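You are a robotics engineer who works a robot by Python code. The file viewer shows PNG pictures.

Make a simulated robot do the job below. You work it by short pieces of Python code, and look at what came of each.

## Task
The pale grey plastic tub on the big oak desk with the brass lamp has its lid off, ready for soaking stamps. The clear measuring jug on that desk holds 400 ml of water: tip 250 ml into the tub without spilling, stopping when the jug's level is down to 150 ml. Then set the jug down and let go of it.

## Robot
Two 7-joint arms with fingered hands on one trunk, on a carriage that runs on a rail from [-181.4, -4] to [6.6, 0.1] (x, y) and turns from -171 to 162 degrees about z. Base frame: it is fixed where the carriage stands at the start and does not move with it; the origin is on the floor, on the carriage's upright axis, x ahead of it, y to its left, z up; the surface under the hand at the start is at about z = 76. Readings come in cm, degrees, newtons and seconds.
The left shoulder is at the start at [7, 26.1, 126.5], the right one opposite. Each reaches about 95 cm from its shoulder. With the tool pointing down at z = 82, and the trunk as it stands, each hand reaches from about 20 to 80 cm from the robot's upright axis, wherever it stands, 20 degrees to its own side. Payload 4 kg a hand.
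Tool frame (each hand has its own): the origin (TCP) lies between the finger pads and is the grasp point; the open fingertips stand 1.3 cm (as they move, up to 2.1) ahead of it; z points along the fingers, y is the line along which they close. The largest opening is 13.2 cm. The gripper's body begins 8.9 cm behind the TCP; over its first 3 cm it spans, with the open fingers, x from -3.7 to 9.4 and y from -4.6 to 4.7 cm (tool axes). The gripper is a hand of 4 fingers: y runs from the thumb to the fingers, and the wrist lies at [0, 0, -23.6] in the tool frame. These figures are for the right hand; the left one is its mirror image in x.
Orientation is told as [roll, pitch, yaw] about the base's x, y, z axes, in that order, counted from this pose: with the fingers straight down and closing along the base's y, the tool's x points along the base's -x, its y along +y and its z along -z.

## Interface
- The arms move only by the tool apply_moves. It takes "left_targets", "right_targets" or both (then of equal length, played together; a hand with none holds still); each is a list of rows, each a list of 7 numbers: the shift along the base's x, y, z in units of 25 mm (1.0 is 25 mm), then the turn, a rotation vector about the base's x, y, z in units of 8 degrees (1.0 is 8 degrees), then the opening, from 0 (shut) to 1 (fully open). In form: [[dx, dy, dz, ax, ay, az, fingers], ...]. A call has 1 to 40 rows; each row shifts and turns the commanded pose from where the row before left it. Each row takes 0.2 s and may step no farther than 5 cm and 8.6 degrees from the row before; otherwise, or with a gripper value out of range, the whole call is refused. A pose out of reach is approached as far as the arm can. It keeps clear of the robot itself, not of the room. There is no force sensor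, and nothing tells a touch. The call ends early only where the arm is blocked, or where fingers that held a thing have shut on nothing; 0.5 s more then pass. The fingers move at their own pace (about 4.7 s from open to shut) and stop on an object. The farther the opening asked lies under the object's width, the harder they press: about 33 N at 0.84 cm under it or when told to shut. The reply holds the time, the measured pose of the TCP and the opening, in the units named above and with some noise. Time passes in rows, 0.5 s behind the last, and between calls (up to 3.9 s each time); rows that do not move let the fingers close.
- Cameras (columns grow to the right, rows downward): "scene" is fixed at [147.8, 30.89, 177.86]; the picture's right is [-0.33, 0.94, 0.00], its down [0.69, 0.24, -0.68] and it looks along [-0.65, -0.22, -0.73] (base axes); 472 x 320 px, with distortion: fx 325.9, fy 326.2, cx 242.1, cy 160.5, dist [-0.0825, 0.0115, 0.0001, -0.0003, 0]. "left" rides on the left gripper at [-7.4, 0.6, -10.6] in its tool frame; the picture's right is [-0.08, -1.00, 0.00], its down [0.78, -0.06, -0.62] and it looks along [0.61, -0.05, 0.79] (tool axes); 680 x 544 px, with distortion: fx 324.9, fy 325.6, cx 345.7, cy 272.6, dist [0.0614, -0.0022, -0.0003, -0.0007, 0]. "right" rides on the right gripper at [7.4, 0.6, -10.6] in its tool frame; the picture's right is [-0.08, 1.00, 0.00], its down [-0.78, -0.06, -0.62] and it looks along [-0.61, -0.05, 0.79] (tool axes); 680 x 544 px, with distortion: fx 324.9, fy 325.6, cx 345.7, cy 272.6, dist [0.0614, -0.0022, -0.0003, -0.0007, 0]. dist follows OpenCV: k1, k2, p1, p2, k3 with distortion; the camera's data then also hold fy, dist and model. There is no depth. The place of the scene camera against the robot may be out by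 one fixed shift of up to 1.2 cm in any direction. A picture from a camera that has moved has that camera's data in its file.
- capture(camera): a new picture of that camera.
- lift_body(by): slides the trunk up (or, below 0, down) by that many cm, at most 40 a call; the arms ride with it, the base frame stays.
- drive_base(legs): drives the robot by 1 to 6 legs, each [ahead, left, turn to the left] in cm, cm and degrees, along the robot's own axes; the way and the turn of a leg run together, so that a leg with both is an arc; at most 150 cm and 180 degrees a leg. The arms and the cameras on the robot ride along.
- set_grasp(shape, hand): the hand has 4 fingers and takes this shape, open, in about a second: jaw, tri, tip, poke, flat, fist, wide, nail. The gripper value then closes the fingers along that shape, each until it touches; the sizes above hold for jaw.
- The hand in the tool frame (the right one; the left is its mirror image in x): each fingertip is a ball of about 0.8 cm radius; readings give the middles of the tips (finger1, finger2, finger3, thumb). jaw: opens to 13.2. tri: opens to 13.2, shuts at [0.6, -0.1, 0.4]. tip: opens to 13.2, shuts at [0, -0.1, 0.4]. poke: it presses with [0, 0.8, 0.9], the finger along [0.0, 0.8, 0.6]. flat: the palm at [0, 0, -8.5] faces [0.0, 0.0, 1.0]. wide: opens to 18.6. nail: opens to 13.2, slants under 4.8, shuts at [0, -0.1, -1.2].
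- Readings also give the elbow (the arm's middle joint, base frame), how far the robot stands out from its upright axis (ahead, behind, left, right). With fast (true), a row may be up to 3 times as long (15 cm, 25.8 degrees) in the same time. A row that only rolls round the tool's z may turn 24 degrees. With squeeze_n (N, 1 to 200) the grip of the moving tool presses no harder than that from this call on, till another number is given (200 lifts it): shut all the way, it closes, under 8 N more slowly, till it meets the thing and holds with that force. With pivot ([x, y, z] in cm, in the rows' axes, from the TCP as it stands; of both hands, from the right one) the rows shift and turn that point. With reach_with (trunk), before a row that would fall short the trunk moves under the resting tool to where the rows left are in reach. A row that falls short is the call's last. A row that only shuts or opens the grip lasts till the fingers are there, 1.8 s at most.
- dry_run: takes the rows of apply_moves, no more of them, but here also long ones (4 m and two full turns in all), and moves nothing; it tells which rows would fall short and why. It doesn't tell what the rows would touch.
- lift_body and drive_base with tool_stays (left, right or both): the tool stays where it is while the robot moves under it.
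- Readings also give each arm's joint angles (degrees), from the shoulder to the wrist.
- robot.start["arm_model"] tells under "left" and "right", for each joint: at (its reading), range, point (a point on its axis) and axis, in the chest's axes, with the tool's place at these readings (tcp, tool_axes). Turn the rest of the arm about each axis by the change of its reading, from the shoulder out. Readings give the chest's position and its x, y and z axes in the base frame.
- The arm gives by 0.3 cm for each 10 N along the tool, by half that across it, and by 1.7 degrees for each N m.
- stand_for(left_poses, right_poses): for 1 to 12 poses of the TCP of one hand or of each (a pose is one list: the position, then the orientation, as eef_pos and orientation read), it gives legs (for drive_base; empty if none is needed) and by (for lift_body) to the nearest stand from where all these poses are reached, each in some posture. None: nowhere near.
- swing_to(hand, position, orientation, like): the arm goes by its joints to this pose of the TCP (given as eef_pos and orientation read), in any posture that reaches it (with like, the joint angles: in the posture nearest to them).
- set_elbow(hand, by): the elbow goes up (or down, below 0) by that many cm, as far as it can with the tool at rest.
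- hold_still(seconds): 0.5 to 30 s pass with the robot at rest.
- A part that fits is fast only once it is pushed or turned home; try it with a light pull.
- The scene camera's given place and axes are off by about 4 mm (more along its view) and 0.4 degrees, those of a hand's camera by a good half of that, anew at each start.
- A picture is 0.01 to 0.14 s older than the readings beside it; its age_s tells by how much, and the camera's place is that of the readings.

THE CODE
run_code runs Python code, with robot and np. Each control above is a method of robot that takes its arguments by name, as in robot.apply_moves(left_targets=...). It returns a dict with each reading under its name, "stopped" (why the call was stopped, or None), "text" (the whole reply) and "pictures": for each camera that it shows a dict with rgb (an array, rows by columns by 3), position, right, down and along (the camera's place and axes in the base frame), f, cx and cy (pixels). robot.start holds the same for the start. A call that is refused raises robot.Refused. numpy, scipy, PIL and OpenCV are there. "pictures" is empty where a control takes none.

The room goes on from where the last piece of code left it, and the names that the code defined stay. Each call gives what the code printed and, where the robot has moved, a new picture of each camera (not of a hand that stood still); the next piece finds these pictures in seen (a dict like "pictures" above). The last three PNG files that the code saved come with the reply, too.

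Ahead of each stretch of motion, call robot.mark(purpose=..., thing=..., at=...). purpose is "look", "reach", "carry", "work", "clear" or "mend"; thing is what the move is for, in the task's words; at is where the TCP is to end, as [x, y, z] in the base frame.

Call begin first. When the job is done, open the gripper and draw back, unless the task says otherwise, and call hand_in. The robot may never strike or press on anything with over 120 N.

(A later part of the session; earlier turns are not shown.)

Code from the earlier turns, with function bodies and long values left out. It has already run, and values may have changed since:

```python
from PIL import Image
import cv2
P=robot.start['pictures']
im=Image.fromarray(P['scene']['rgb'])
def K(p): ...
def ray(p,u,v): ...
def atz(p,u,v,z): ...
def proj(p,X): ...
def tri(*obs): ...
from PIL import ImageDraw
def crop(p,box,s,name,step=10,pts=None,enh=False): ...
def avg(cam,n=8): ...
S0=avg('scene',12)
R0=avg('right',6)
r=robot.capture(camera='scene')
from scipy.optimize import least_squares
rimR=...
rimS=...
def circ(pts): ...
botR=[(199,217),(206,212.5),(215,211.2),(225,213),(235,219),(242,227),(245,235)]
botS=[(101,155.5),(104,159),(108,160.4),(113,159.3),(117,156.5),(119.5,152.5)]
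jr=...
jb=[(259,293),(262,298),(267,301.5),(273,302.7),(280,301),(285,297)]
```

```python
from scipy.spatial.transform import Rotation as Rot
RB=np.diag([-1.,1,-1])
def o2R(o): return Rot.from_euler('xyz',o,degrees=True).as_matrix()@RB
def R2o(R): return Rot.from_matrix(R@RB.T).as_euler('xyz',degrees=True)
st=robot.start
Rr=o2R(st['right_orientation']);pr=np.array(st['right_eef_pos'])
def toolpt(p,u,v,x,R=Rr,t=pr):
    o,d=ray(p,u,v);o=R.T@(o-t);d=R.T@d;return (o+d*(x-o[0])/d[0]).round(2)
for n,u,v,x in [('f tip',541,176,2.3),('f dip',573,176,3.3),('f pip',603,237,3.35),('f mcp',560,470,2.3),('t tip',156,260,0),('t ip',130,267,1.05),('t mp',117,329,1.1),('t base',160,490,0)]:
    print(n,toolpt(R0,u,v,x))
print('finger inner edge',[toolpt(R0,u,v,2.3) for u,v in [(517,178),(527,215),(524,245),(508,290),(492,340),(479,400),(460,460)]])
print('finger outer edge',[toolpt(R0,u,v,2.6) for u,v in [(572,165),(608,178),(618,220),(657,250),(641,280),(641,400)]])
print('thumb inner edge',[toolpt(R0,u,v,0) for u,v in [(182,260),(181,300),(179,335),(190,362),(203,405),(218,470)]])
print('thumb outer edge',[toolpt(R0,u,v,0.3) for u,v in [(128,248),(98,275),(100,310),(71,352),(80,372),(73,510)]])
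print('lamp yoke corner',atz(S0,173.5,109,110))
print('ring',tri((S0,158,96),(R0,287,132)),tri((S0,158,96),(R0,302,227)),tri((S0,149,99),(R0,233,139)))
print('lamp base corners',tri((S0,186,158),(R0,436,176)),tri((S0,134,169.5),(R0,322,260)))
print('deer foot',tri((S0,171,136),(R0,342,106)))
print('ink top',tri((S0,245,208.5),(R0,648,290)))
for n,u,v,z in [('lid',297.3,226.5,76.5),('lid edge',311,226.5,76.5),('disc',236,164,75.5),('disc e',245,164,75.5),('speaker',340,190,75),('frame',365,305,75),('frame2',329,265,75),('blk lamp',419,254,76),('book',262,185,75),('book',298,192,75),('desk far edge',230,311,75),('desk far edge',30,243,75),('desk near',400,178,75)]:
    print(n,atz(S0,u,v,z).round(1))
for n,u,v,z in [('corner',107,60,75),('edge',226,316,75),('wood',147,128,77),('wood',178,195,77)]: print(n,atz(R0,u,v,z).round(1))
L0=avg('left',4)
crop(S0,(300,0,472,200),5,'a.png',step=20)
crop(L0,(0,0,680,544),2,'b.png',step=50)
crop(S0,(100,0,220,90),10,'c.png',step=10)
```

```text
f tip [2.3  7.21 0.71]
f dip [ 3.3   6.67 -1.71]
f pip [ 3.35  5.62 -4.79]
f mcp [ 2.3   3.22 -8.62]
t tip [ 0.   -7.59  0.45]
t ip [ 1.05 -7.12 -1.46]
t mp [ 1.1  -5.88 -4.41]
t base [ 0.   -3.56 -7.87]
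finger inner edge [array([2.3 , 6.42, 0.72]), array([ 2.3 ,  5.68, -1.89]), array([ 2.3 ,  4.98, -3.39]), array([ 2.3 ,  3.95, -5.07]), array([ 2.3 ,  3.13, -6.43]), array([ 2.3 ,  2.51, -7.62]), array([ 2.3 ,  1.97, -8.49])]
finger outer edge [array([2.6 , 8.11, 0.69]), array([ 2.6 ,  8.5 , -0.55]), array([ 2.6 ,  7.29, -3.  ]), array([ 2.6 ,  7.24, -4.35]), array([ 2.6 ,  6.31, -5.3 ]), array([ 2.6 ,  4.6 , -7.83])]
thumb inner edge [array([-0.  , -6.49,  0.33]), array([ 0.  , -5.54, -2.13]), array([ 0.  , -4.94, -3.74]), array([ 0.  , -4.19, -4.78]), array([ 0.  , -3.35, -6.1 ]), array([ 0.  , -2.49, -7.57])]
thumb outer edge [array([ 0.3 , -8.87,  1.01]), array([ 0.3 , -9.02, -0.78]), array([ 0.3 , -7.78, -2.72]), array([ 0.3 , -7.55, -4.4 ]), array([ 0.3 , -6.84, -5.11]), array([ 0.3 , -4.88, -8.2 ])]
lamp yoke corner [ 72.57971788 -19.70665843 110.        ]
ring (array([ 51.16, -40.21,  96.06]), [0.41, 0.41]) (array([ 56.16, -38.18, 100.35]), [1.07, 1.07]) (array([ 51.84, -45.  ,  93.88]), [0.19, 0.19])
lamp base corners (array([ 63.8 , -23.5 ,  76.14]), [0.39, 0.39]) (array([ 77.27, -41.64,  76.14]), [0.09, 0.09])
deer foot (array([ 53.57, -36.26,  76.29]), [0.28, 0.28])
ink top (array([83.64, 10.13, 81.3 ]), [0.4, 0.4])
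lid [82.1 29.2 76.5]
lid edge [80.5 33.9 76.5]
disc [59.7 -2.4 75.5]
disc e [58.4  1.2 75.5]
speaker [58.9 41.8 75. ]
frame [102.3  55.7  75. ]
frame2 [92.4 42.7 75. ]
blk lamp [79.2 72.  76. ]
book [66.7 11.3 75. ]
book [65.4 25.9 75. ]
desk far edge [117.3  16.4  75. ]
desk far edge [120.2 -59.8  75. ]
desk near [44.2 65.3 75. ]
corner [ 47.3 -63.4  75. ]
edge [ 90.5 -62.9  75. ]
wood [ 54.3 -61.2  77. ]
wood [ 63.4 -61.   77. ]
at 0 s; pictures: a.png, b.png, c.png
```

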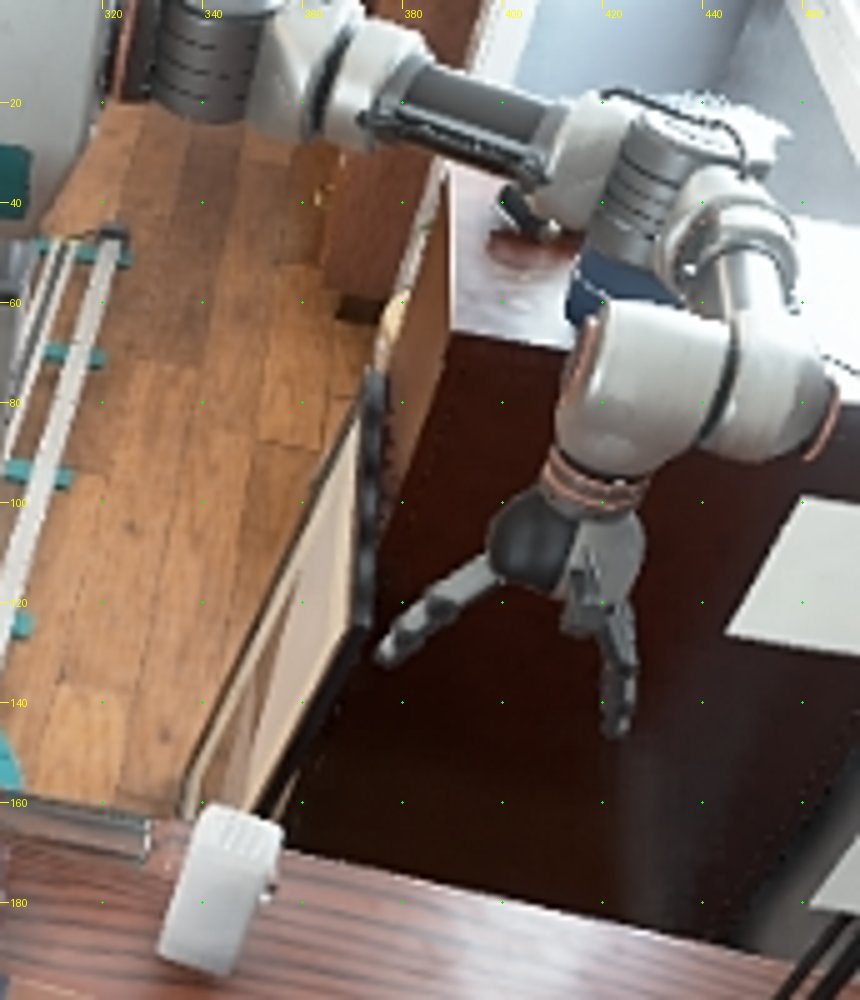

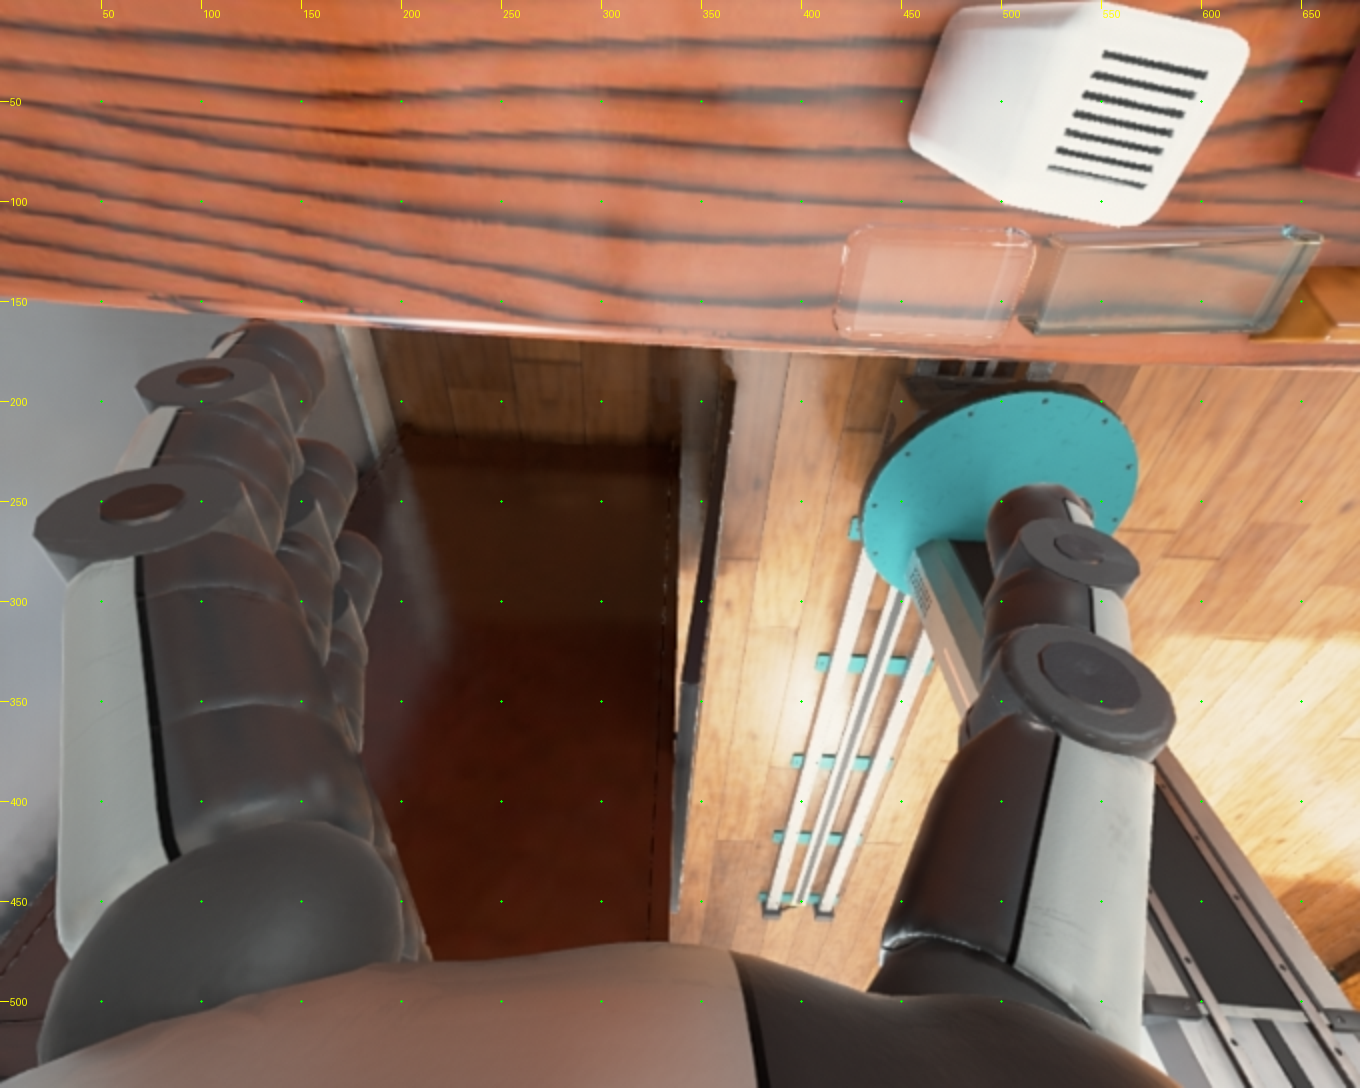

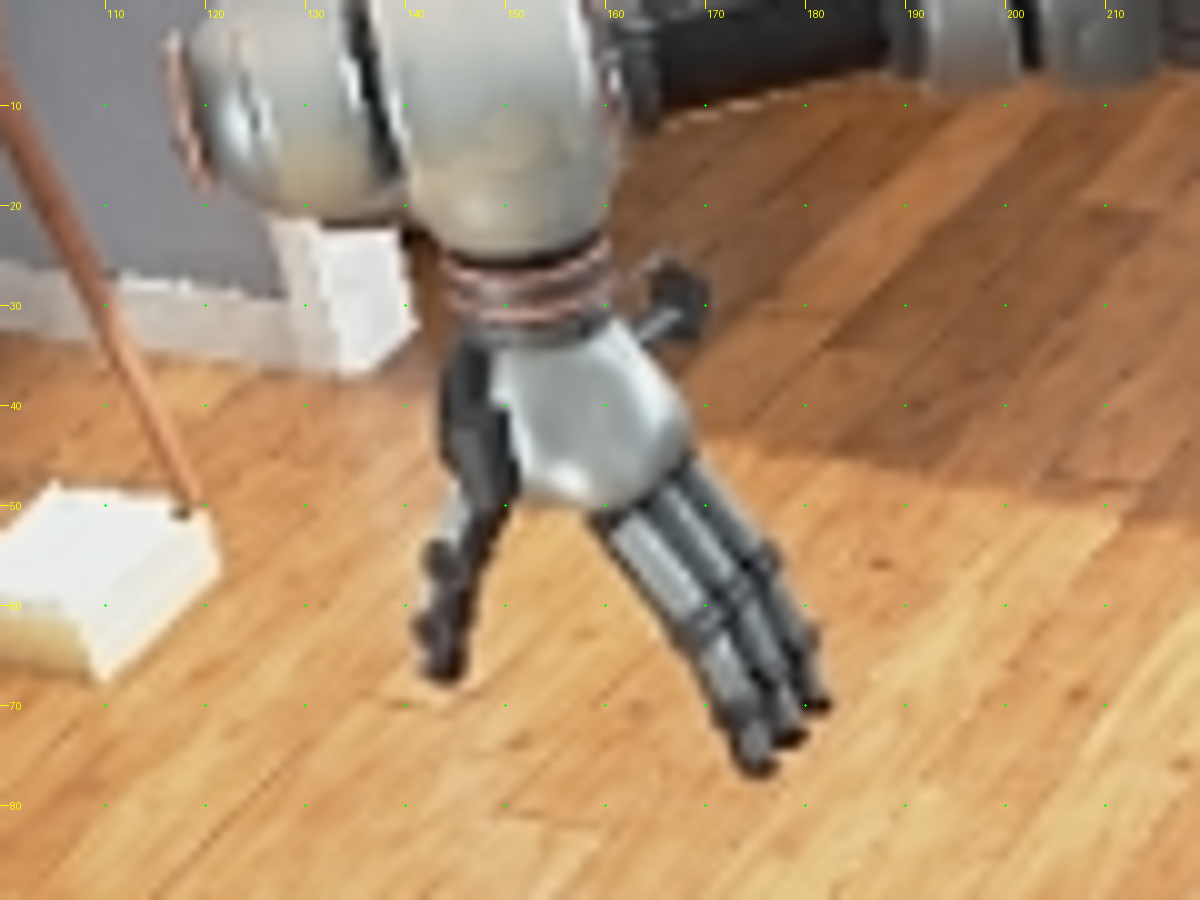

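```python
for z in (104,106,108,110,112): print(z,atz(S0,173.5,109,z).round(1),atz(R0,250,428,z).round(1),atz(R0,398,424,z).round(1), 'pivot',atz(S0,165,123,z).round(1))
for z in (106,110,114): print('shade',z,[atz(S0,u,v,z).round(0)[:2] for u,v in [(96,116),(118,95),(150,138),(168,117),(100,127)]])
print('cab',atz(L0,335,222,0),atz(L0,200,216,0),[atz(S0,389,66,z).round(0) for z in (70,80,90,100)])
for z in (90,94,97): print('antler2',z,[atz(R0,u,v,z).round(1) for u,v in [(237,213),(300,238),(270,228)]])
AM=robot.start['arm_model']
def fk(hand,q):
    m=AM[hand];R=np.eye(3);t=np.zeros(3);pts=[]
    for a0,p,ax,a in zip(m['at'],m['point'],m['axis'],q):
        p=np.array(p);ax=np.array(ax);ax=ax/np.linalg.norm(ax)
        pts.append(R@p+t)
        Ri=Rot.from_rotvec(ax*np.radians(a-a0)).as_matrix()
        t=R@(p-Ri@p)+t;R=R@Ri
    return R@np.array(m['tcp'])+t,R@np.array(m['tool_axes']).T,np.array(pts)
def Rz(a): return Rot.from_euler('z',a,degrees=True).as_matrix()
def ik(hand,pos,R,base,q0):
    bx,th,cz=base;Rb=Rz(th);c=np.array([bx,0,cz])
    p=Rb.T@(np.array(pos)-c);Rl=Rb.T@R
    lo,hi=np.array(AM[hand]['range']).T
    def f(q):
        t,Rq,_=fk(hand,q)
        return np.r_[t-p,Rot.from_matrix(Rq@Rl.T).as_rotvec()*30,(q-q0)*0.002]
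    s=least_squares(f,np.clip(q0,lo+1,hi-1),bounds=(lo,hi))
    pts=fk(hand,s.x)[2]@Rb.T+c
    return s.x,np.linalg.norm(s.fun[:6]),pts
def Rgrasp(yaw,pitch):  # left hand, camera on top, z pitched down by pitch
    return o2R([0,-(90-pitch),yaw])
Rg=Rgrasp(20,15);print(Rg.round(2))
q0=np.array(st['left_joint angles'])
for base in [(6.5,-30,126.4),(6.5,-30,116),(6.5,-40,120),(6.5,-40,116),(6.5,-50,126.4),(6.5,-35,112)]:
    q,e,pts=ik('left',[106.3,26.8,82.7],Rg,base,q0);print(base,q.round(0),round(e,2),pts[3].round(0),pts[5].round(0))
print(robot.stand_for(left_poses=[[106.3,26.8,82.7,0,-75,20]])['text'])
```

```text
104 [ 65.9 -24.2 104. ] [ 79.6 -48.2 104. ] [ 80.1 -31.8 104. ] pivot [ 74.  -23.3 104. ]
106 [ 68.1 -22.7 106. ] [ 75.7 -46.7 106. ] [ 76.2 -32.1 106. ] pivot [ 76.  -21.9 106. ]
108 [ 70.4 -21.2 108. ] [ 71.9 -45.3 108. ] [ 72.3 -32.5 108. ] pivot [ 78.  -20.4 108. ]
110 [ 72.6 -19.7 110. ] [ 68.  -43.8 110. ] [ 68.4 -32.8 110. ] pivot [ 80.  -18.9 110. ]
112 [ 74.8 -18.2 112. ] [ 64.2 -42.4 112. ] [ 64.5 -33.1 112. ] pivot [ 82.  -17.4 112. ]
shade 106 [array([ 80., -47.]), array([ 67., -47.]), array([ 84., -23.]), array([ 73., -22.]), array([ 85., -42.])]
shade 110 [array([ 84., -43.]), array([ 72., -43.]), array([ 88., -20.]), array([ 77., -19.]), array([ 89., -38.])]
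shade 114 [array([ 88., -39.]), array([ 76., -38.]), array([ 91., -17.]), array([ 81., -16.]), array([ 92., -34.])]
cab [-4.71449803 55.04623744  0.        ] [ -6.58572924 107.76744726   0.        ] [array([-58.,  60.,  70.]), array([-39.,  57.,  80.]), array([-20.,  55.,  90.]), array([ -1.,  52., 100.])]
antler2 90 [array([ 60.4, -48. ,  90. ]), array([ 64. , -41.7,  90. ]), array([ 62.5, -44.9,  90. ])]
antler2 94 [array([ 58.4, -46.4,  94. ]), array([ 61.6, -40.9,  94. ]), array([ 60.2, -43.6,  94. ])]
antler2 97 [array([ 56.9, -45.2,  97. ]), array([ 59.8, -40.2,  97. ]), array([ 58.5, -42.7,  97. ])]
[[-0.24 -0.34  0.91]
 [-0.09  0.94  0.33]
 [-0.97  0.   -0.26]]
(6.5, -30, 126.4) [  66.   31. -128.   22. -164.   36.   42.] 0.01 [ 60.  19. 111.] [85. 19. 89.]
(6.5, -30, 116) [  86.   46. -132.   53. -164.   48.   35.] 0.01 [ 62.  27. 112.] [85. 19. 89.]
(6.5, -40, 120) [  86.   53. -147.   56. -164.   50.   51.] 0.04 [ 65.  23. 116.] [85. 19. 89.]
(6.5, -40, 116) [  94.   58. -147.   63. -164.   51.   45.] 0.24 [ 65.  25. 115.] [85. 19. 89.]
(6.5, -50, 126.4) [  71.   58. -147.   48. -164.   47.   65.] 0.31 [ 67.  16. 117.] [85. 19. 89.]
(6.5, -35, 112) [  96.   56. -138.   65. -164.   52.   34.] 0.01 [ 63.  29. 112.] [85. 19. 89.]
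legs: [[6.33, 0.14, 0.0], [0.0, 0.0, -60.0]]
by: -20.0
at 0 s; pictures: scene
```

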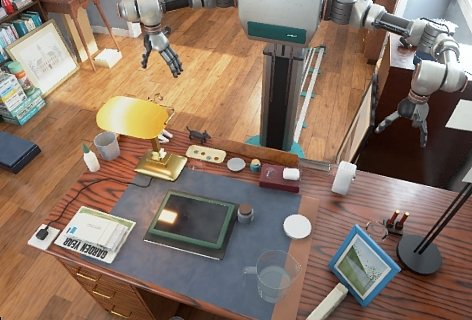

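```python
TUB=np.array([71.5,-58.0])
def pourpose(yaw,tilt,pitch=15,lipz=87,back=1.5):
    s=Rz(yaw)@[0,1,0];ax=np.cross([0,0,1],s);Rt=Rot.from_rotvec(ax*np.radians(tilt)).as_matrix()
    lip=np.r_[TUB,lipz]-back*s
    return lip-Rt@(7.1*s+np.array([0,0,7.6])),Rt@Rgrasp(yaw,pitch)
for qs in ([60,40,-50,55,-45,-45,-100],[60,40,-50,55,135,45,80]):
  qs=np.array(qs,float)
  for base in [(6.3,-30,116),(6.3,-45,116),(6.3,-45,126.4),(6.3,-50,126.4)]:
    q,e,pts=ik('left',[106.3,26.8,82.7],Rg,base,qs);print(base,q.round(0),round(e,2),pts[3].round(0),pts[5].round(0))
  for base in [(6.3,-90,126.4),(6.3,-110,126.4),(6.3,-125,126.4),(-5,-120,126.4)]:
    for yaw in (0,):
      qq=q
      for t in (0,40,78):
        p,R=pourpose(yaw,t,lipz=87 if t>50 else 97 if t==0 else 92)
        qq,e,pts=ik('left',p,R,base,qq);print('   ',base,yaw,t,qq.round(0),round(e,2),pts[3].round(0),pts[5].round(0))
```

```text
(6.3, -30, 116) [  46.   50.  -68.   52.  -18.  -48. -157.] 0.0 [56. 33. 99.] [85. 19. 89.]
(6.3, -45, 116) [  31.   75.  -72.   67.  -11.  -53. -139.] 0.0 [ 60.  33. 106.] [85. 19. 89.]
(6.3, -45, 126.4) [  24.   59.  -64.   43.  -24.  -44. -131.] 0.0 [ 58.  28. 107.] [85. 19. 89.]
(6.3, -50, 126.4) [  17.   66.  -66.   48.  -19.  -46. -124.] 0.0 [ 60.  28. 110.] [85. 19. 89.]
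    (6.3, -90, 126.4) 0 0 [  50.   27.  -64.   34.  -10.  -88. -154.] 0.0 [ 47. -34. 105.] [ 49. -67.  96.]
    (6.3, -90, 126.4) 0 40 [  49.   28.  -62.   36.  -18.  -81. -115.] 0.0 [ 48. -34. 105.] [ 49. -66.  95.]
    (6.3, -90, 126.4) 0 78 [ 43.  33. -59.  45. -30. -82. -76.] 0.0 [ 50. -30. 103.] [ 49. -62.  94.]
    (6.3, -110, 126.4) 0 0 [  25.   61.  -53.   66.    6.  -99. -144.] 0.0 [ 54. -36. 109.] [ 49. -67.  96.]
    (6.3, -110, 126.4) 0 40 [  21.   60.  -47.   66.   -5.  -92. -107.] 0.0 [ 54. -35. 108.] [ 49. -66.  95.]
    (6.3, -110, 126.4) 0 78 [ 12.  60. -41.  69. -16. -92. -68.] 0.0 [ 56. -32. 107.] [ 49. -62.  94.]
    (6.3, -125, 126.4) 0 0 [   9.   85.  -68.   80.   35.  -90. -118.] 0.0 [ 53. -44. 120.] [ 49. -67.  96.]
    (6.3, -125, 126.4) 0 40 [  7.  85. -67.  80.  26. -87. -78.] 0.0 [ 53. -43. 121.] [ 49. -66.  95.]
    (6.3, -125, 126.4) 0 78 [  2.  86. -69.  83.  19. -92. -35.] 0.0 [ 53. -43. 121.] [ 49. -62.  94.]
    (-5, -120, 126.4) 0 0 [   8.   77.  -59.   58.   27.  -77. -132.] 0.0 [ 43. -40. 116.] [ 49. -67.  96.]
    (-5, -120, 126.4) 0 40 [  3.  77. -55.  58.  17. -72. -90.] 0.0 [ 44. -39. 116.] [ 49. -66.  95.]
    (-5, -120, 126.4) 0 78 [ -6.  79. -53.  62.   9. -76. -44.] 0.0 [ 45. -38. 117.] [ 49. -62.  94.]
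(6.3, -30, 116) [ 40.  48. -31.  60. 164.  47. -12.] 0.01 [55. 33. 98.] [85. 19. 89.]
(6.3, -45, 116) [  3.  51.  18.  73. 164.  45. -24.] 0.01 [54. 31. 94.] [85. 19. 89.]
(6.3, -45, 126.4) [ 29.  62. -49.  53. 164.  46.  24.] 0.0 [ 60.  28. 110.] [85. 19. 89.]
(6.3, -50, 126.4) [ 14.  66. -35.  56. 164.  47.  26.] 0.0 [ 61.  28. 111.] [85. 19. 89.]
    (6.3, -90, 126.4) 0 0 [ 52.  29. -40.  44. 153.  90.   7.] 0.0 [ 49. -35. 107.] [ 49. -67.  96.]
    (6.3, -90, 126.4) 0 40 [ 48.  30. -35.  49. 145.  82.  43.] 0.0 [ 49. -33. 106.] [ 49. -66.  95.]
    (6.3, -90, 126.4) 0 78 [ 40.  32. -31.  61. 136.  82.  79.] 0.0 [ 51. -30. 103.] [ 49. -62.  94.]
    (6.3, -110, 126.4) 0 0 [ 18.  56. -15.  69. 164.  98.   9.] 0.0 [ 54. -35. 107.] [ 49. -67.  96.]
    (6.3, -110, 126.4) 0 40 [ 14.  53.  -8.  72. 155.  90.  44.] 0.0 [ 53. -34. 105.] [ 49. -66.  95.]
    (6.3, -110, 126.4) 0 78 [  4.  51.   0.  80. 143.  88.  80.] 0.0 [ 54. -30. 103.] [ 49. -62.  94.]
    (6.3, -125, 126.4) 0 0 [-22.  55.  28.  76. 164.  96.   8.] 0.0 [ 52. -35. 107.] [ 49. -67.  96.]
    (6.3, -125, 126.4) 0 40 [-20.  48.  34.  80. 152.  86.  40.] 0.0 [ 51. -33. 103.] [ 49. -66.  95.]
    (6.3, -125, 126.4) 0 78 [-22.  40.  40.  87. 138.  79.  74.] 0.0 [ 49. -29. 100.] [ 49. -62.  94.]
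    (-5, -120, 126.4) 0 0 [ -8.  60.  19.  55. 164.  79.   7.] 0.0 [ 42. -36. 109.] [ 49. -67.  96.]
    (-5, -120, 126.4) 0 40 [ -9.  55.  28.  60. 153.  69.  41.] 0.0 [ 42. -34. 106.] [ 49. -66.  95.]
    (-5, -120, 126.4) 0 78 [-14.  47.  38.  69. 139.  65.  78.] 0.0 [ 41. -30. 103.] [ 49. -62.  94.]
at 0 s; pictures: none, as the robot has not moved
```

```python
def Rgrasp(yaw,pitch):  # right hand, camera on top
    return o2R([0,-(90-pitch),yaw])@np.diag([-1.,-1,1])
Rg=Rgrasp(20,15);print(Rg.round(2),R2o(Rg))
rng=np.random.default_rng(0)
def sols(pos,R,base,n=25):
    out=[];lo,hi=np.array(AM['right']['range']).T
    for i in range(n):
        q,e,pts=ik('right',pos,R,base,rng.uniform(lo,hi))
        if e<0.1: out.append((q,pts))
    out.sort(key=lambda a:(a[0][5]>0,a[1][3][2]))
    for q,pts in out[::2]: print('   ',q.round(0),pts[3].round(0),pts[5].round(0))
base=(6.4,48,111)
print('grasp');sols([106.3,26.8,82.7],Rg,base)
for yaw in (-10,):
  for t,lz in ((0,97),(78,87)):
    print('pour',yaw,t);sols(*pourpose(yaw,t,lipz=lz),base)
print('over');sols([78,-32,127],Rgrasp(-15,15),base)
poses=[[106.3,26.8,82.7,*R2o(Rg)]]+[[*pourpose(-10,t,lipz=lz)[0],*R2o(pourpose(-10,t,lipz=lz)[1])] for t,lz in ((0,97),(78,87))]
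print(robot.stand_for(right_poses=[list(map(float,p)) for p in poses])['text'])
print(robot.stand_for(right_poses=[list(map(float,poses[0]))])['text'])
print(ik('left',st['left_eef_pos'],o2R([0,0,0]),(6.4,48,126.4),q0),ik('left',st['left_eef_pos'],o2R([0,0,0]),(0,48,126.4),q0)[1])
```

```text
[[ 0.24  0.34  0.91]
 [ 0.09 -0.94  0.33]
 [ 0.97 -0.   -0.26]] [-1.27222187e-14  7.50000000e+01 -1.60000000e+02]
grasp
    [ 46.  12.   5.  42. -43. -21. 140.] [55.  3. 88.] [85. 19. 89.]
    [ 46.  27. -31.  44. -32. -28. 167.] [59. -3. 89.] [85. 19. 89.]
    [ 47.  29. -38.  44. -30. -29. 172.] [60. -4. 90.] [85. 19. 89.]
    [  54.   36.  -63.   46.  -22.  -33. -172.] [63. -6. 93.] [85. 19. 89.]
    [  55.   -2.   67.   47. -164.   14. -159.] [52. 10. 91.] [85. 19. 89.]
    [  55.   -2.   67.   47. -164.   14. -159.] [52. 10. 91.] [85. 19. 89.]
    [  57.   -4.   73.   46. -158.   13. -172.] [52. 11. 92.] [85. 19. 89.]
    [  57.   -4.   73.   46. -158.   13. -172.] [52. 11. 92.] [85. 19. 89.]
    [  91.   31. -136.   47. -164.   35.   33.] [ 66.   1. 109.] [85. 19. 89.]
pour -10 0
    [ -2.  37. 126.  97.  46. -89.  39.] [ 47. -31.  83.] [ 48. -63.  96.]
    [-66.  15.  84. 100.  85. -20.  71.] [ 18. -44.  96.] [ 48. -62.  96.]
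    [ 101.   82.   97.   83.  -23. -100.  -21.] [ 60. -35. 111.] [ 48. -63.  96.]
    [170.  79.  43.  81. -37. -94. -32.] [ 57. -38. 116.] [ 48. -63.  96.]
    [  72.  147. -125.   77. -114.  -33.  -48.] [ 28. -49. 119.] [ 48. -63.  96.]
    [ 170.  147.  -45.   78. -125.   81. -158.] [ 42. -33.  82.] [ 48. -63.  96.]
    [ -44.   18.  102.   76.  -84.   45. -148.] [ 25. -40.  87.] [ 48. -63.  96.]
    [134.  81.  88.  95. 147.  99. 133.] [ 60. -36. 113.] [ 48. -63.  96.]
    [  69.  147. -128.  100.  101.   35.   93.] [ 28. -48. 120.] [ 48. -63.  96.]
    [  31.  118. -139.   99.  123.   77.  111.] [ 49. -42. 123.] [ 48. -63.  96.]
pour -10 78
    [-32.  15.  99. 105.  50. -34.  -3.] [ 27. -35.  81.] [ 48. -58.  94.]
    [-40.  13.  92. 104.  45. -25.  10.] [ 23. -37.  84.] [ 48. -58.  94.]
    [-47.  12.  86. 103.  37. -17.  24.] [ 21. -39.  86.] [ 48. -58.  94.]
    [-55.  13.  78.  96.   0.  -6.  67.] [ 19. -41.  90.] [ 48. -58.  94.]
    [ 34.  54. 130. 101.  24. -91. -65.] [ 60. -27.  93.] [ 48. -58.  94.]
    [ 161.   77.   56.   91.  -20.  -93. -114.] [ 58. -37. 117.] [ 48. -58.  94.]
    [ -22.   19.  116.   84. -105.   44.  135.] [ 32. -33.  80.] [ 48. -58.  94.]
    [144.  77.  87.  99. 164.  95.  50.] [ 60. -35. 115.] [ 48. -58.  94.]
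    [-36. 103. -93.  99. 164.  95.  50.] [ 60. -35. 115.] [ 48. -58.  94.]
    [170.  75.  68. 100. 158.  92.  43.] [ 58. -37. 118.] [ 48. -58.  94.]
over
    [ -12.   70.   76.  135.   28. -115.  124.] [ 56. -37. 101.] [ 56. -26. 133.]
    [  94.   24.   37.  121.  -43. -105.   37.] [ 65.   1. 116.] [ 56. -26. 133.]
    [131.  -1.  61. 118. -65. -67.   8.] [ 50.   7. 136.] [ 56. -26. 133.]
    [150.  -7.  77. 118. -71. -47.  -3.] [ 42.   2. 144.] [ 56. -26. 133.]
    [  -6.   70.   92.  123. -149.  115.  -79.] [ 57. -37. 102.] [ 56. -26. 133.]
    [ 110.  116.  -46.  120. -131.   98.  -56.] [ 46. -46. 108.] [ 56. -26. 133.]
    [ 102.   15.   59.  137.  137.   97. -172.] [ 63.   5. 120.] [ 56. -26. 133.]
    [  74.  137.  -36.  119. -117.   72.  -37.] [ 34. -48. 121.] [ 56. -26. 133.]
    [  62.  147.  -38.  118. -112.   59.  -30.] [ 30. -46. 127.] [ 56. -26. 133.]
    [  62.  147.  -38.  118. -112.   59.  -30.] [ 30. -46. 127.] [ 56. -26. 133.]
legs: [[6.33, 0.14, 0.0], [0.0, 0.0, 60.0]]
by: -30.0
legs: [[6.33, 0.14, 0.0], [0.0, 0.0, 60.0]]
by: -30.0
(array([  90.06718874,   -3.69327827,  -81.93031731,   23.10454374,
        -97.40299807,   93.20883007, -111.40913369]), np.float64(0.00426856752835322), array([[ -2.87977703,  17.77497787, 126.4       ],
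       [ -8.3121657 ,  22.6663226 , 126.4       ],
       [ -0.31177624,  30.47365909, 126.41285927],
       [ 20.52002619,  46.47052396, 126.88107081],
       [ 29.23146615,  53.21972025, 127.06912199],
       [ 52.48556268,  55.3830842 , 128.32989601],
       [ 52.48552119,  55.38427581, 122.82989614]])) 3.2360712746815072
at 0 s; pictures: scene
```

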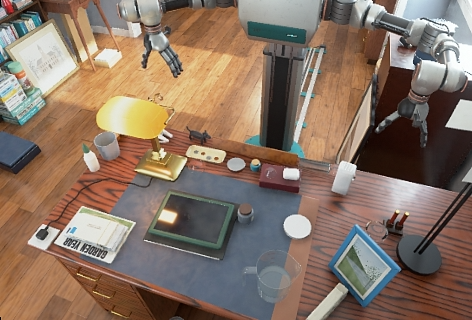

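```python
def Rgrasp(yaw,pitch): return o2R([0,-(90-pitch),yaw])
def show(tag,p,R,base,q):
    q,e,pts=ik('left',p,R,base,np.array(q,float))
    q2=q.copy();q2[6]=AM['left']['at'][6];Rq=fk('left',q2)[1]
    ax=Rz(base[1])@Rq@np.array(AM['left']['tool_axes'])@np.array(AM['left']['axis'][5])
    print(tag,base,q.round(0),round(e,2),'elb',pts[3].round(0),'wr',pts[5].round(0),'fork',(pts[5]+10*ax).round(0));return q
qv=show('view',[80,17.3,97],Rgrasp(20,15),(0,0,126.4),[35,0,-15,70,100,35,0])
q=qv
for b in [(3,-22,126.4),(6.4,-45,126.4)]: q=show('stay',[80,17.3,97],Rgrasp(20,15),b,q)
q=show('pre',[95,22.7,85],Rgrasp(20,15),b,q)
q=show('grasp',[106.5,26.9,82.7],Rgrasp(20,15),b,q)
q=show('lift',[102,27,96],Rgrasp(35,15),b,q)
q=show('lift',[98,28,107],Rgrasp(50,15),b,q)
b2=(-5,-110,126.4)
for t,lz in ((0,112),(20,100),(50,90),(78,87)): q=show('pour%d'%t,*pourpose(-5,t,lipz=lz),b2,q)
for s in np.linspace(0,1,11):
    t,R,pts=fk('left',q0+(qv-q0)*s);print((t+[0,0,126.4]).round(0),R[:,2].round(2),(pts[3]+[0,0,126.4]).round(0))
def rows_to(p0,R0_,p1,R1,g,n):
    d=(np.array(p1)-p0)/2.5/n;r=Rot.from_matrix(R1@R0_.T).as_rotvec(degrees=True)/8/n
    return [[*map(float,d),*map(float,r),g]]*n
r=robot.dry_run(left_targets=rows_to(np.array(st['left_eef_pos']),o2R([0,0,0]),[80,17.3,97],Rgrasp(20,15),1.0,14));print(r['text'],r.keys())
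```

```text
view (0, 0, 126.4) [ 32.   1. -21.  86. 142.  58. -43.] 0.0 elb [29. 26. 96.] wr [ 59.   9. 103.] fork [ 58.  17. 110.]
stay (3, -22, 126.4) [ 11.  17.  -0. 114. 147.  68. -46.] 0.0 elb [32. 28. 92.] wr [ 59.   9. 103.] fork [ 58.  17. 110.]
stay (6.4, -45, 126.4) [-19.  18.  33. 133. 154.  70. -43.] 0.0 elb [33. 29. 93.] wr [ 59.   9. 103.] fork [ 58.  17. 110.]
pre (6.4, -45, 126.4) [ -7.  26.  32.  92. 149.  44. -32.] 0.0 elb [42. 27. 94.] wr [74. 15. 91.] fork [74. 21. 99.]
grasp (6.4, -45, 126.4) [ 13.  36.  30.  57. 143.  27. -27.] 0.0 elb [53. 23. 98.] wr [85. 19. 89.] fork [86. 24. 97.]
lift (6.4, -45, 126.4) [ 11.  32.  35.  86. 146.  58. -39.] 0.0 elb [51. 23. 97.] wr [ 83.  14. 102.] fork [ 81.  20. 110.]
lift (6.4, -45, 126.4) [ 19.  32.  34.  97. 137.  80. -46.] 0.0 elb [54. 20. 98.] wr [ 83.  11. 113.] fork [ 79.  17. 120.]
pour0 (-5, -110, 126.4) [ 18.  38.  42.  84. 135.  75. -40.] 0.0 elb [ 37. -34. 100.] wr [ 48. -65. 111.] fork [ 51. -58. 118.]
pour20 (-5, -110, 126.4) [ 18.  32.  44.  74. 130.  60. -12.] 0.0 elb [ 34. -34.  98.] wr [ 48. -65. 101.] fork [ 51. -60. 109.]
pour50 (-5, -110, 126.4) [ 18.  28.  48.  69. 120.  45.  25.] 0.0 elb [ 32. -33.  97.] wr [ 48. -63.  94.] fork [ 51. -59. 103.]
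pour78 (-5, -110, 126.4) [ 16.  24.  54.  75. 114.  37.  52.] 0.0 elb [ 30. -32.  95.] wr [ 48. -60.  94.] fork [ 50. -56. 103.]
[ 52.  55. 105.] [ 0. -0. -1.] [ 20.  61. 126.]
[ 55.  39. 109.] [-0.02 -0.45 -0.89] [ 24.  59. 124.]
[ 54.  27. 116.] [-0.15 -0.8  -0.58] [ 28.  57. 121.]
[ 54.  21. 126.] [-0.29 -0.95 -0.11] [ 31.  54. 119.]
[ 55.  20. 136.] [-0.36 -0.84  0.4 ] [ 33.  51. 115.]
[ 58.  25. 141.] [-0.28 -0.52  0.81] [ 34.  47. 112.]
[ 65.  31. 140.] [-0.05 -0.08  1.  ] [ 35.  43. 108.]
[ 72.  35. 133.] [0.27 0.32 0.91] [ 34.  39. 105.]
[ 79.  34. 120.] [0.59 0.56 0.58] [ 33.  35. 101.]
[ 81.  28. 107.] [0.82 0.56 0.14] [32. 30. 99.]
[80. 17. 97.] [ 0.91  0.33 -0.26] [29. 26. 96.]
every row is in reach
left fingertips at the last pose, as now bent (base frame): [[78.3, 24.6, 99.1], [77.7, 24.4, 96.9], [77.2, 24.2, 94.7], [82.8, 10.3, 96.9]] dict_keys(['stopped', 'text', 'every row is in reach', 'left fingertips at the last pose, as now bent (base frame)', 'pictures'])
at 0 s; pictures: scene
```

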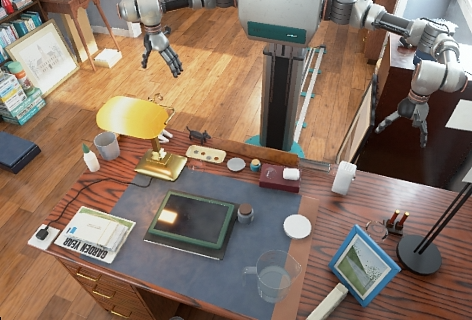

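```python
qv=show('view',[86,19.5,97],Rgrasp(20,15),(0,0,126.4),[35,5,-10,60,130,45,-40])
robot.mark(purpose="reach",thing="clear measuring jug",at=[106.5,26.9,82.7])
def brief(r):
    global last
    last=r
    print({k:r[k] for k in ('stopped','time_s','left_eef_pos','left_orientation','left_gripper_width','left_joint angles','left_elbow','robot x, y, heading','chest position') if k in r})
try:
    r=robot.swing_to(hand='left',position=[86,19.5,97],orientation=[0,-75,20],like=[float(x) for x in qv]);print(r['text']);last=r
except robot.Refused as e: print('refused',e)
```

```text
view (0, 0, 126.4) [ 39.  -3. -13.  71. 140.  48. -45.] 0.0 elb [33. 24. 99.] wr [ 65.  12. 103.] fork [ 64.  19. 110.]
time_s: 5.0
left_eef_pos: [86.01, 19.58, 96.94]
left_orientation: [-0.9, -75.2, 20.9]
left_gripper_width: 13.18
left_shape: jaw
left_fingertips: [[-2.29, 7.42, 0.43], [0.0, 7.38, 0.53], [2.27, 7.39, 0.54], [-0.01, -7.62, 0.38]]
left_joint angles: [38.7, -3.2, -11.9, 71.0, 139.5, 47.2, -45.4]
left_elbow: [32.43, 23.37, 99.21]
right_eef_pos: [51.64, -35.59, 111.79]
right_orientation: [0.0, 0.0, 0.0]
right_gripper_width: 13.18
right_shape: jaw
right_fingertips: [[2.16, 7.4, 0.44], [0.04, 7.37, 0.49], [-2.32, 7.43, 0.51], [-0.05, -7.5, 0.36]]
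right_joint angles: [77.9, 58.4, -58.6, 96.9, -94.1, 111.6, 126.0]
right_elbow: [28.91, -56.46, 123.5]
trunk travel left (down, up): [-74.2, 19.8]
robot x, y, heading: [-0.3, -0.24, -0.2]
stands out: [90.2, 202.6, 32.2, 64.4]
chest position: [0.02, -0.08, 126.53]
chest axes: [[1.0, 0.0, 0.0], [0.0, 1.0, 0.0], [0.0, 0.0, 1.0]]
at 5 s; pictures: scene, left
```

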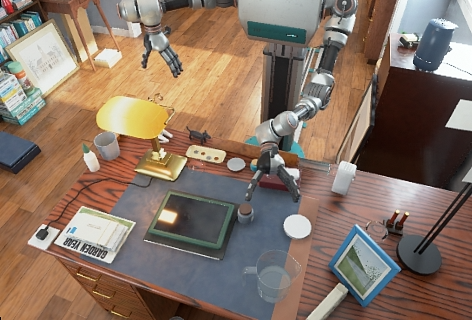

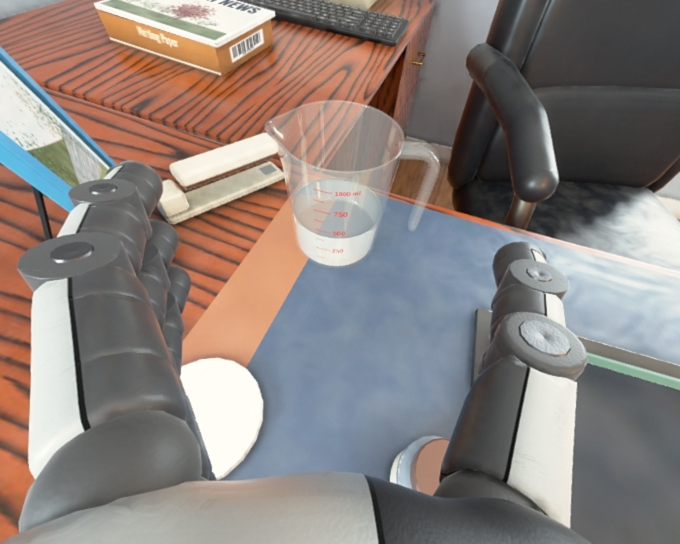

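```python
L1=avg('left',12)
crop(L1,(255,90,450,275),6,'a.png')
crop(L1,(285,160,395,272),11,'b.png',enh=True)
print({a:b for a,b in L1.items() if a!='rgb'})
```

```text
{'position': array([ 78.07,  17.26, 106.83]), 'right': array([ 0.3597, -0.9298,  0.0778]), 'down': array([-0.7283, -0.3319, -0.5995]), 'along': array([ 0.5833,  0.159 , -0.7966]), 'f': 324.9, 'cx': 345.7, 'cy': 272.6, 'fy': 325.6, 'dist': array([ 0.0614, -0.0022, -0.0003, -0.0007,  0.    ]), 'model': 'radial', 'age_s': 0.107}
at 5 s; pictures: a.png, b.png
```

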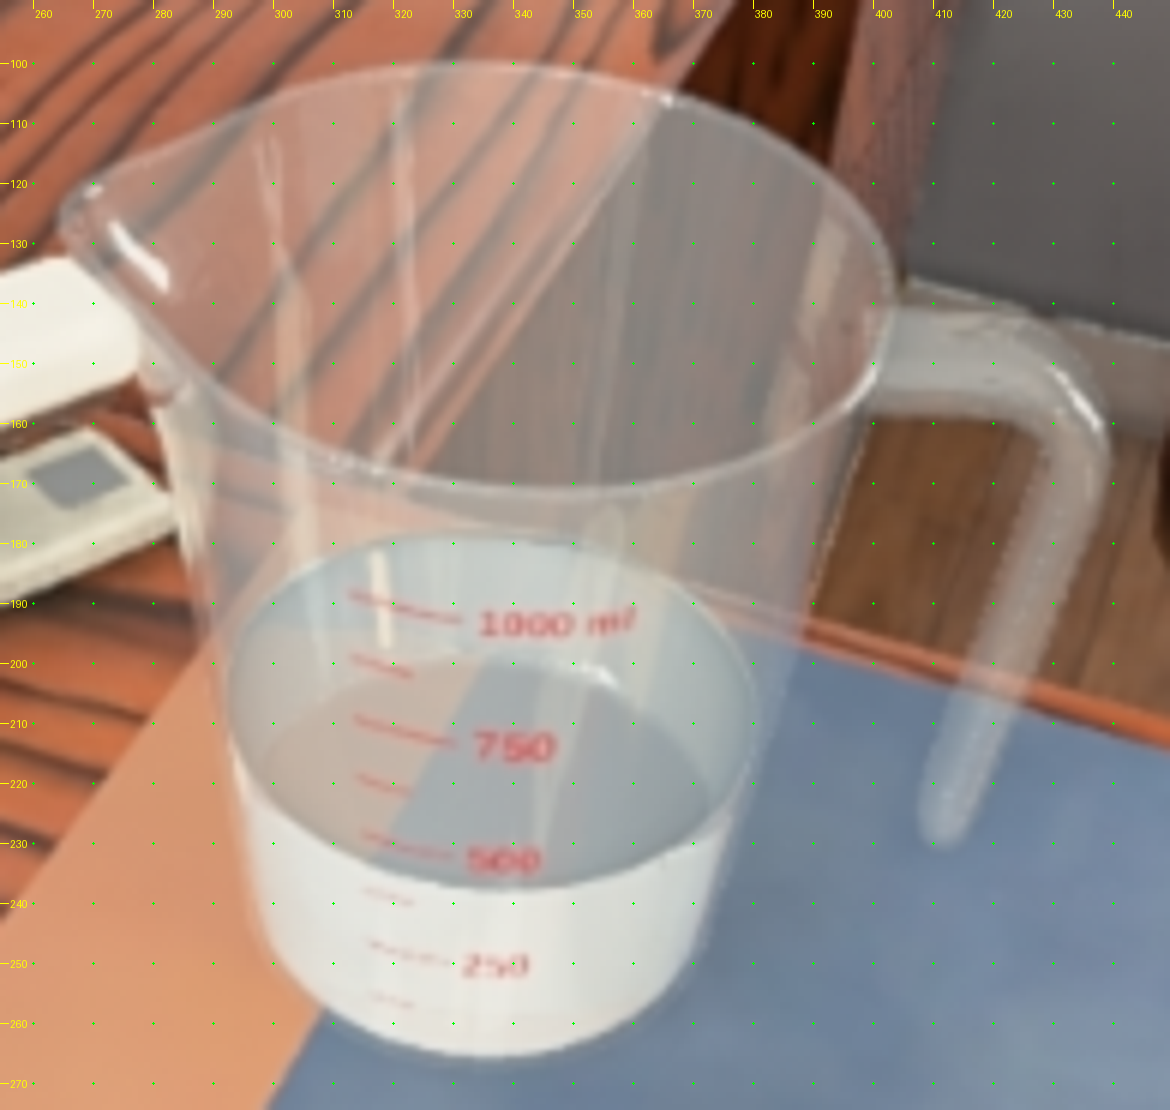

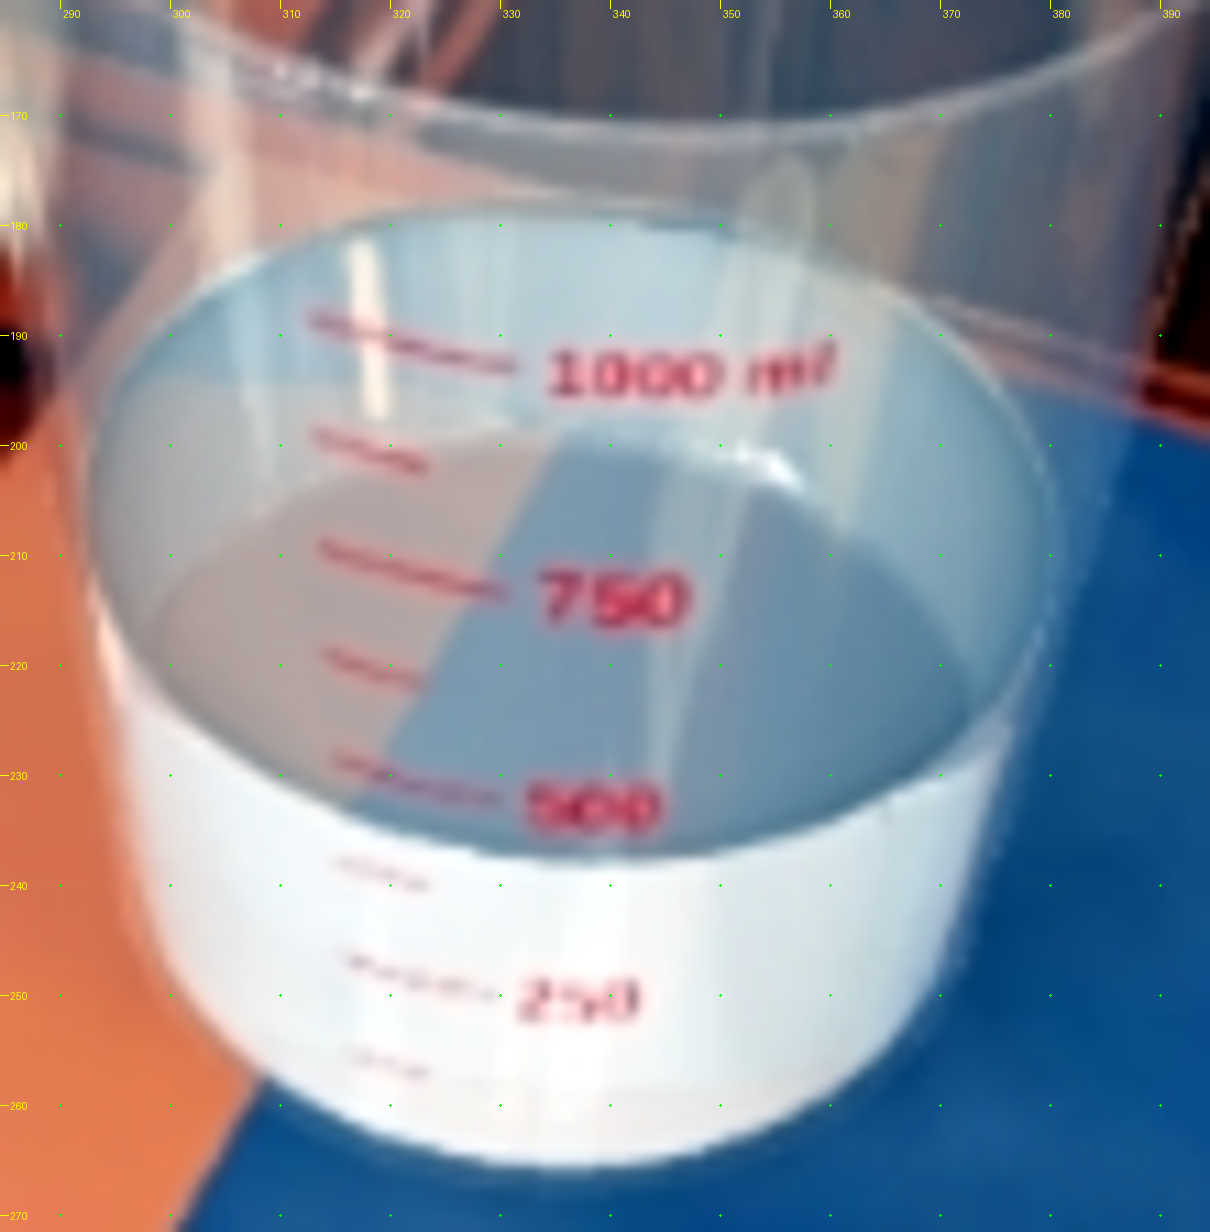

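```python
def cp(box,s,pts): return [(x/s+box[0]-.5,y/s+box[1]-.5) for x,y in pts]
rimL=cp((255,90),6,[(380,74),(440,66),(500,65),(560,72),(620,85),(680,102),(740,128),(800,162),(850,205),(880,250),(893,300),(880,360),(845,408),(790,443),(720,470),(640,487),(560,493),(480,490),(410,479)])
watL=cp((285,160),11,[(88,500),(100,425),(150,345),(230,275),(330,232),(440,210),(560,205),(680,216),(790,243),(890,290),(970,355),(1030,440),(1058,530),(1045,630),(995,725),(900,793),(800,835),(700,858),(600,864),(500,856),(400,833),(300,790),(200,728),(125,645),(95,570)])
botL=cp((285,160),11,[(165,960),(210,1025),(270,1082),(350,1128),(450,1158),(560,1167),(660,1158),(760,1130),(850,1078),(920,1000)])
botL2=cp((285,160),11,[(165,610),(230,540),(330,480),(450,447),(580,440),(700,460),(800,500),(880,565),(940,640)])
for z in (88,89,90,91): print(z,circ([atz(L1,u,v,z) for u,v in rimL]),circ([atz(S0,u,v,z) for u,v in jr]))
watS=cp((230,235),12,[(345,500),(385,430),(450,382),(530,367),(610,385),(680,440),(720,510),(725,570)])
for z in (80,81,82): print(z,circ([atz(L1,u,v,z) for u,v in watL]),circ([atz(S0,u,v,z) for u,v in watS]))
for z in (75,76,77): print(z,circ([atz(L1,u,v,z) for u,v in botL]),circ([atz(L1,u,v,z) for u,v in botL+botL2]),circ([atz(S0,u,v,z) for u,v in jb]))
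print('spout',tri((L1,264.5,125),(S0,301.3,268.5)))
print('handle end',tri((L1,411.8,227),(S0,243.3,284)))
print('handle root',tri((L1,402,148),(S0,256,269.7)))
S1=avg('scene',8)
Rl=o2R(last['left_orientation']);pl=np.array(last['left_eef_pos'])
crop(S1,(235,135,315,215),12,'c.png',pts=proj(S1,pl+np.array(last['left_fingertips'])@Rl.T))
```

```text
88 (array([108.89,  28.14]), np.float64(6.62), np.float64(0.041)) (array([105.27,  26.7 ]), np.float64(5.97), np.float64(0.038))
89 (array([107.25,  27.56]), np.float64(6.27), np.float64(0.039)) (array([105.75,  26.74]), np.float64(5.91), np.float64(0.037))
90 (array([105.61,  26.99]), np.float64(5.92), np.float64(0.037)) (array([106.22,  26.79]), np.float64(5.84), np.float64(0.037))
91 (array([103.98,  26.41]), np.float64(5.57), np.float64(0.034)) (array([106.69,  26.84]), np.float64(5.77), np.float64(0.037))
80 (array([106.8 ,  27.25]), np.float64(5.37), np.float64(0.042)) (array([105.55,  26.69]), np.float64(4.96), np.float64(0.031))
81 (array([105.73,  26.88]), np.float64(5.17), np.float64(0.04)) (array([105.98,  26.73]), np.float64(4.9), np.float64(0.031))
82 (array([104.66,  26.51]), np.float64(4.97), np.float64(0.038)) (array([106.41,  26.78]), np.float64(4.85), np.float64(0.031))
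75 (array([106.34,  27.17]), np.float64(4.93), np.float64(0.024)) (array([107.54,  27.53]), np.float64(5.94), np.float64(0.222)) (array([106.08,  26.76]), np.float64(4.72), np.float64(0.036))
76 (array([105.45,  26.86]), np.float64(4.77), np.float64(0.023)) (array([106.61,  27.21]), np.float64(5.75), np.float64(0.215)) (array([106.49,  26.8 ]), np.float64(4.67), np.float64(0.035))
77 (array([104.56,  26.55]), np.float64(4.62), np.float64(0.022)) (array([105.68,  26.89]), np.float64(5.56), np.float64(0.208)) (array([106.89,  26.84]), np.float64(4.63), np.float64(0.035))
spout (array([103.78,  33.8 ,  89.64]), [0.23, 0.23])
handle end (array([109.14,  17.92,  78.25]), [0.03, 0.03])
handle root (array([108.01,  21.33,  88.74]), [0.0, 0.0])
at 5 s; pictures: c.png
```

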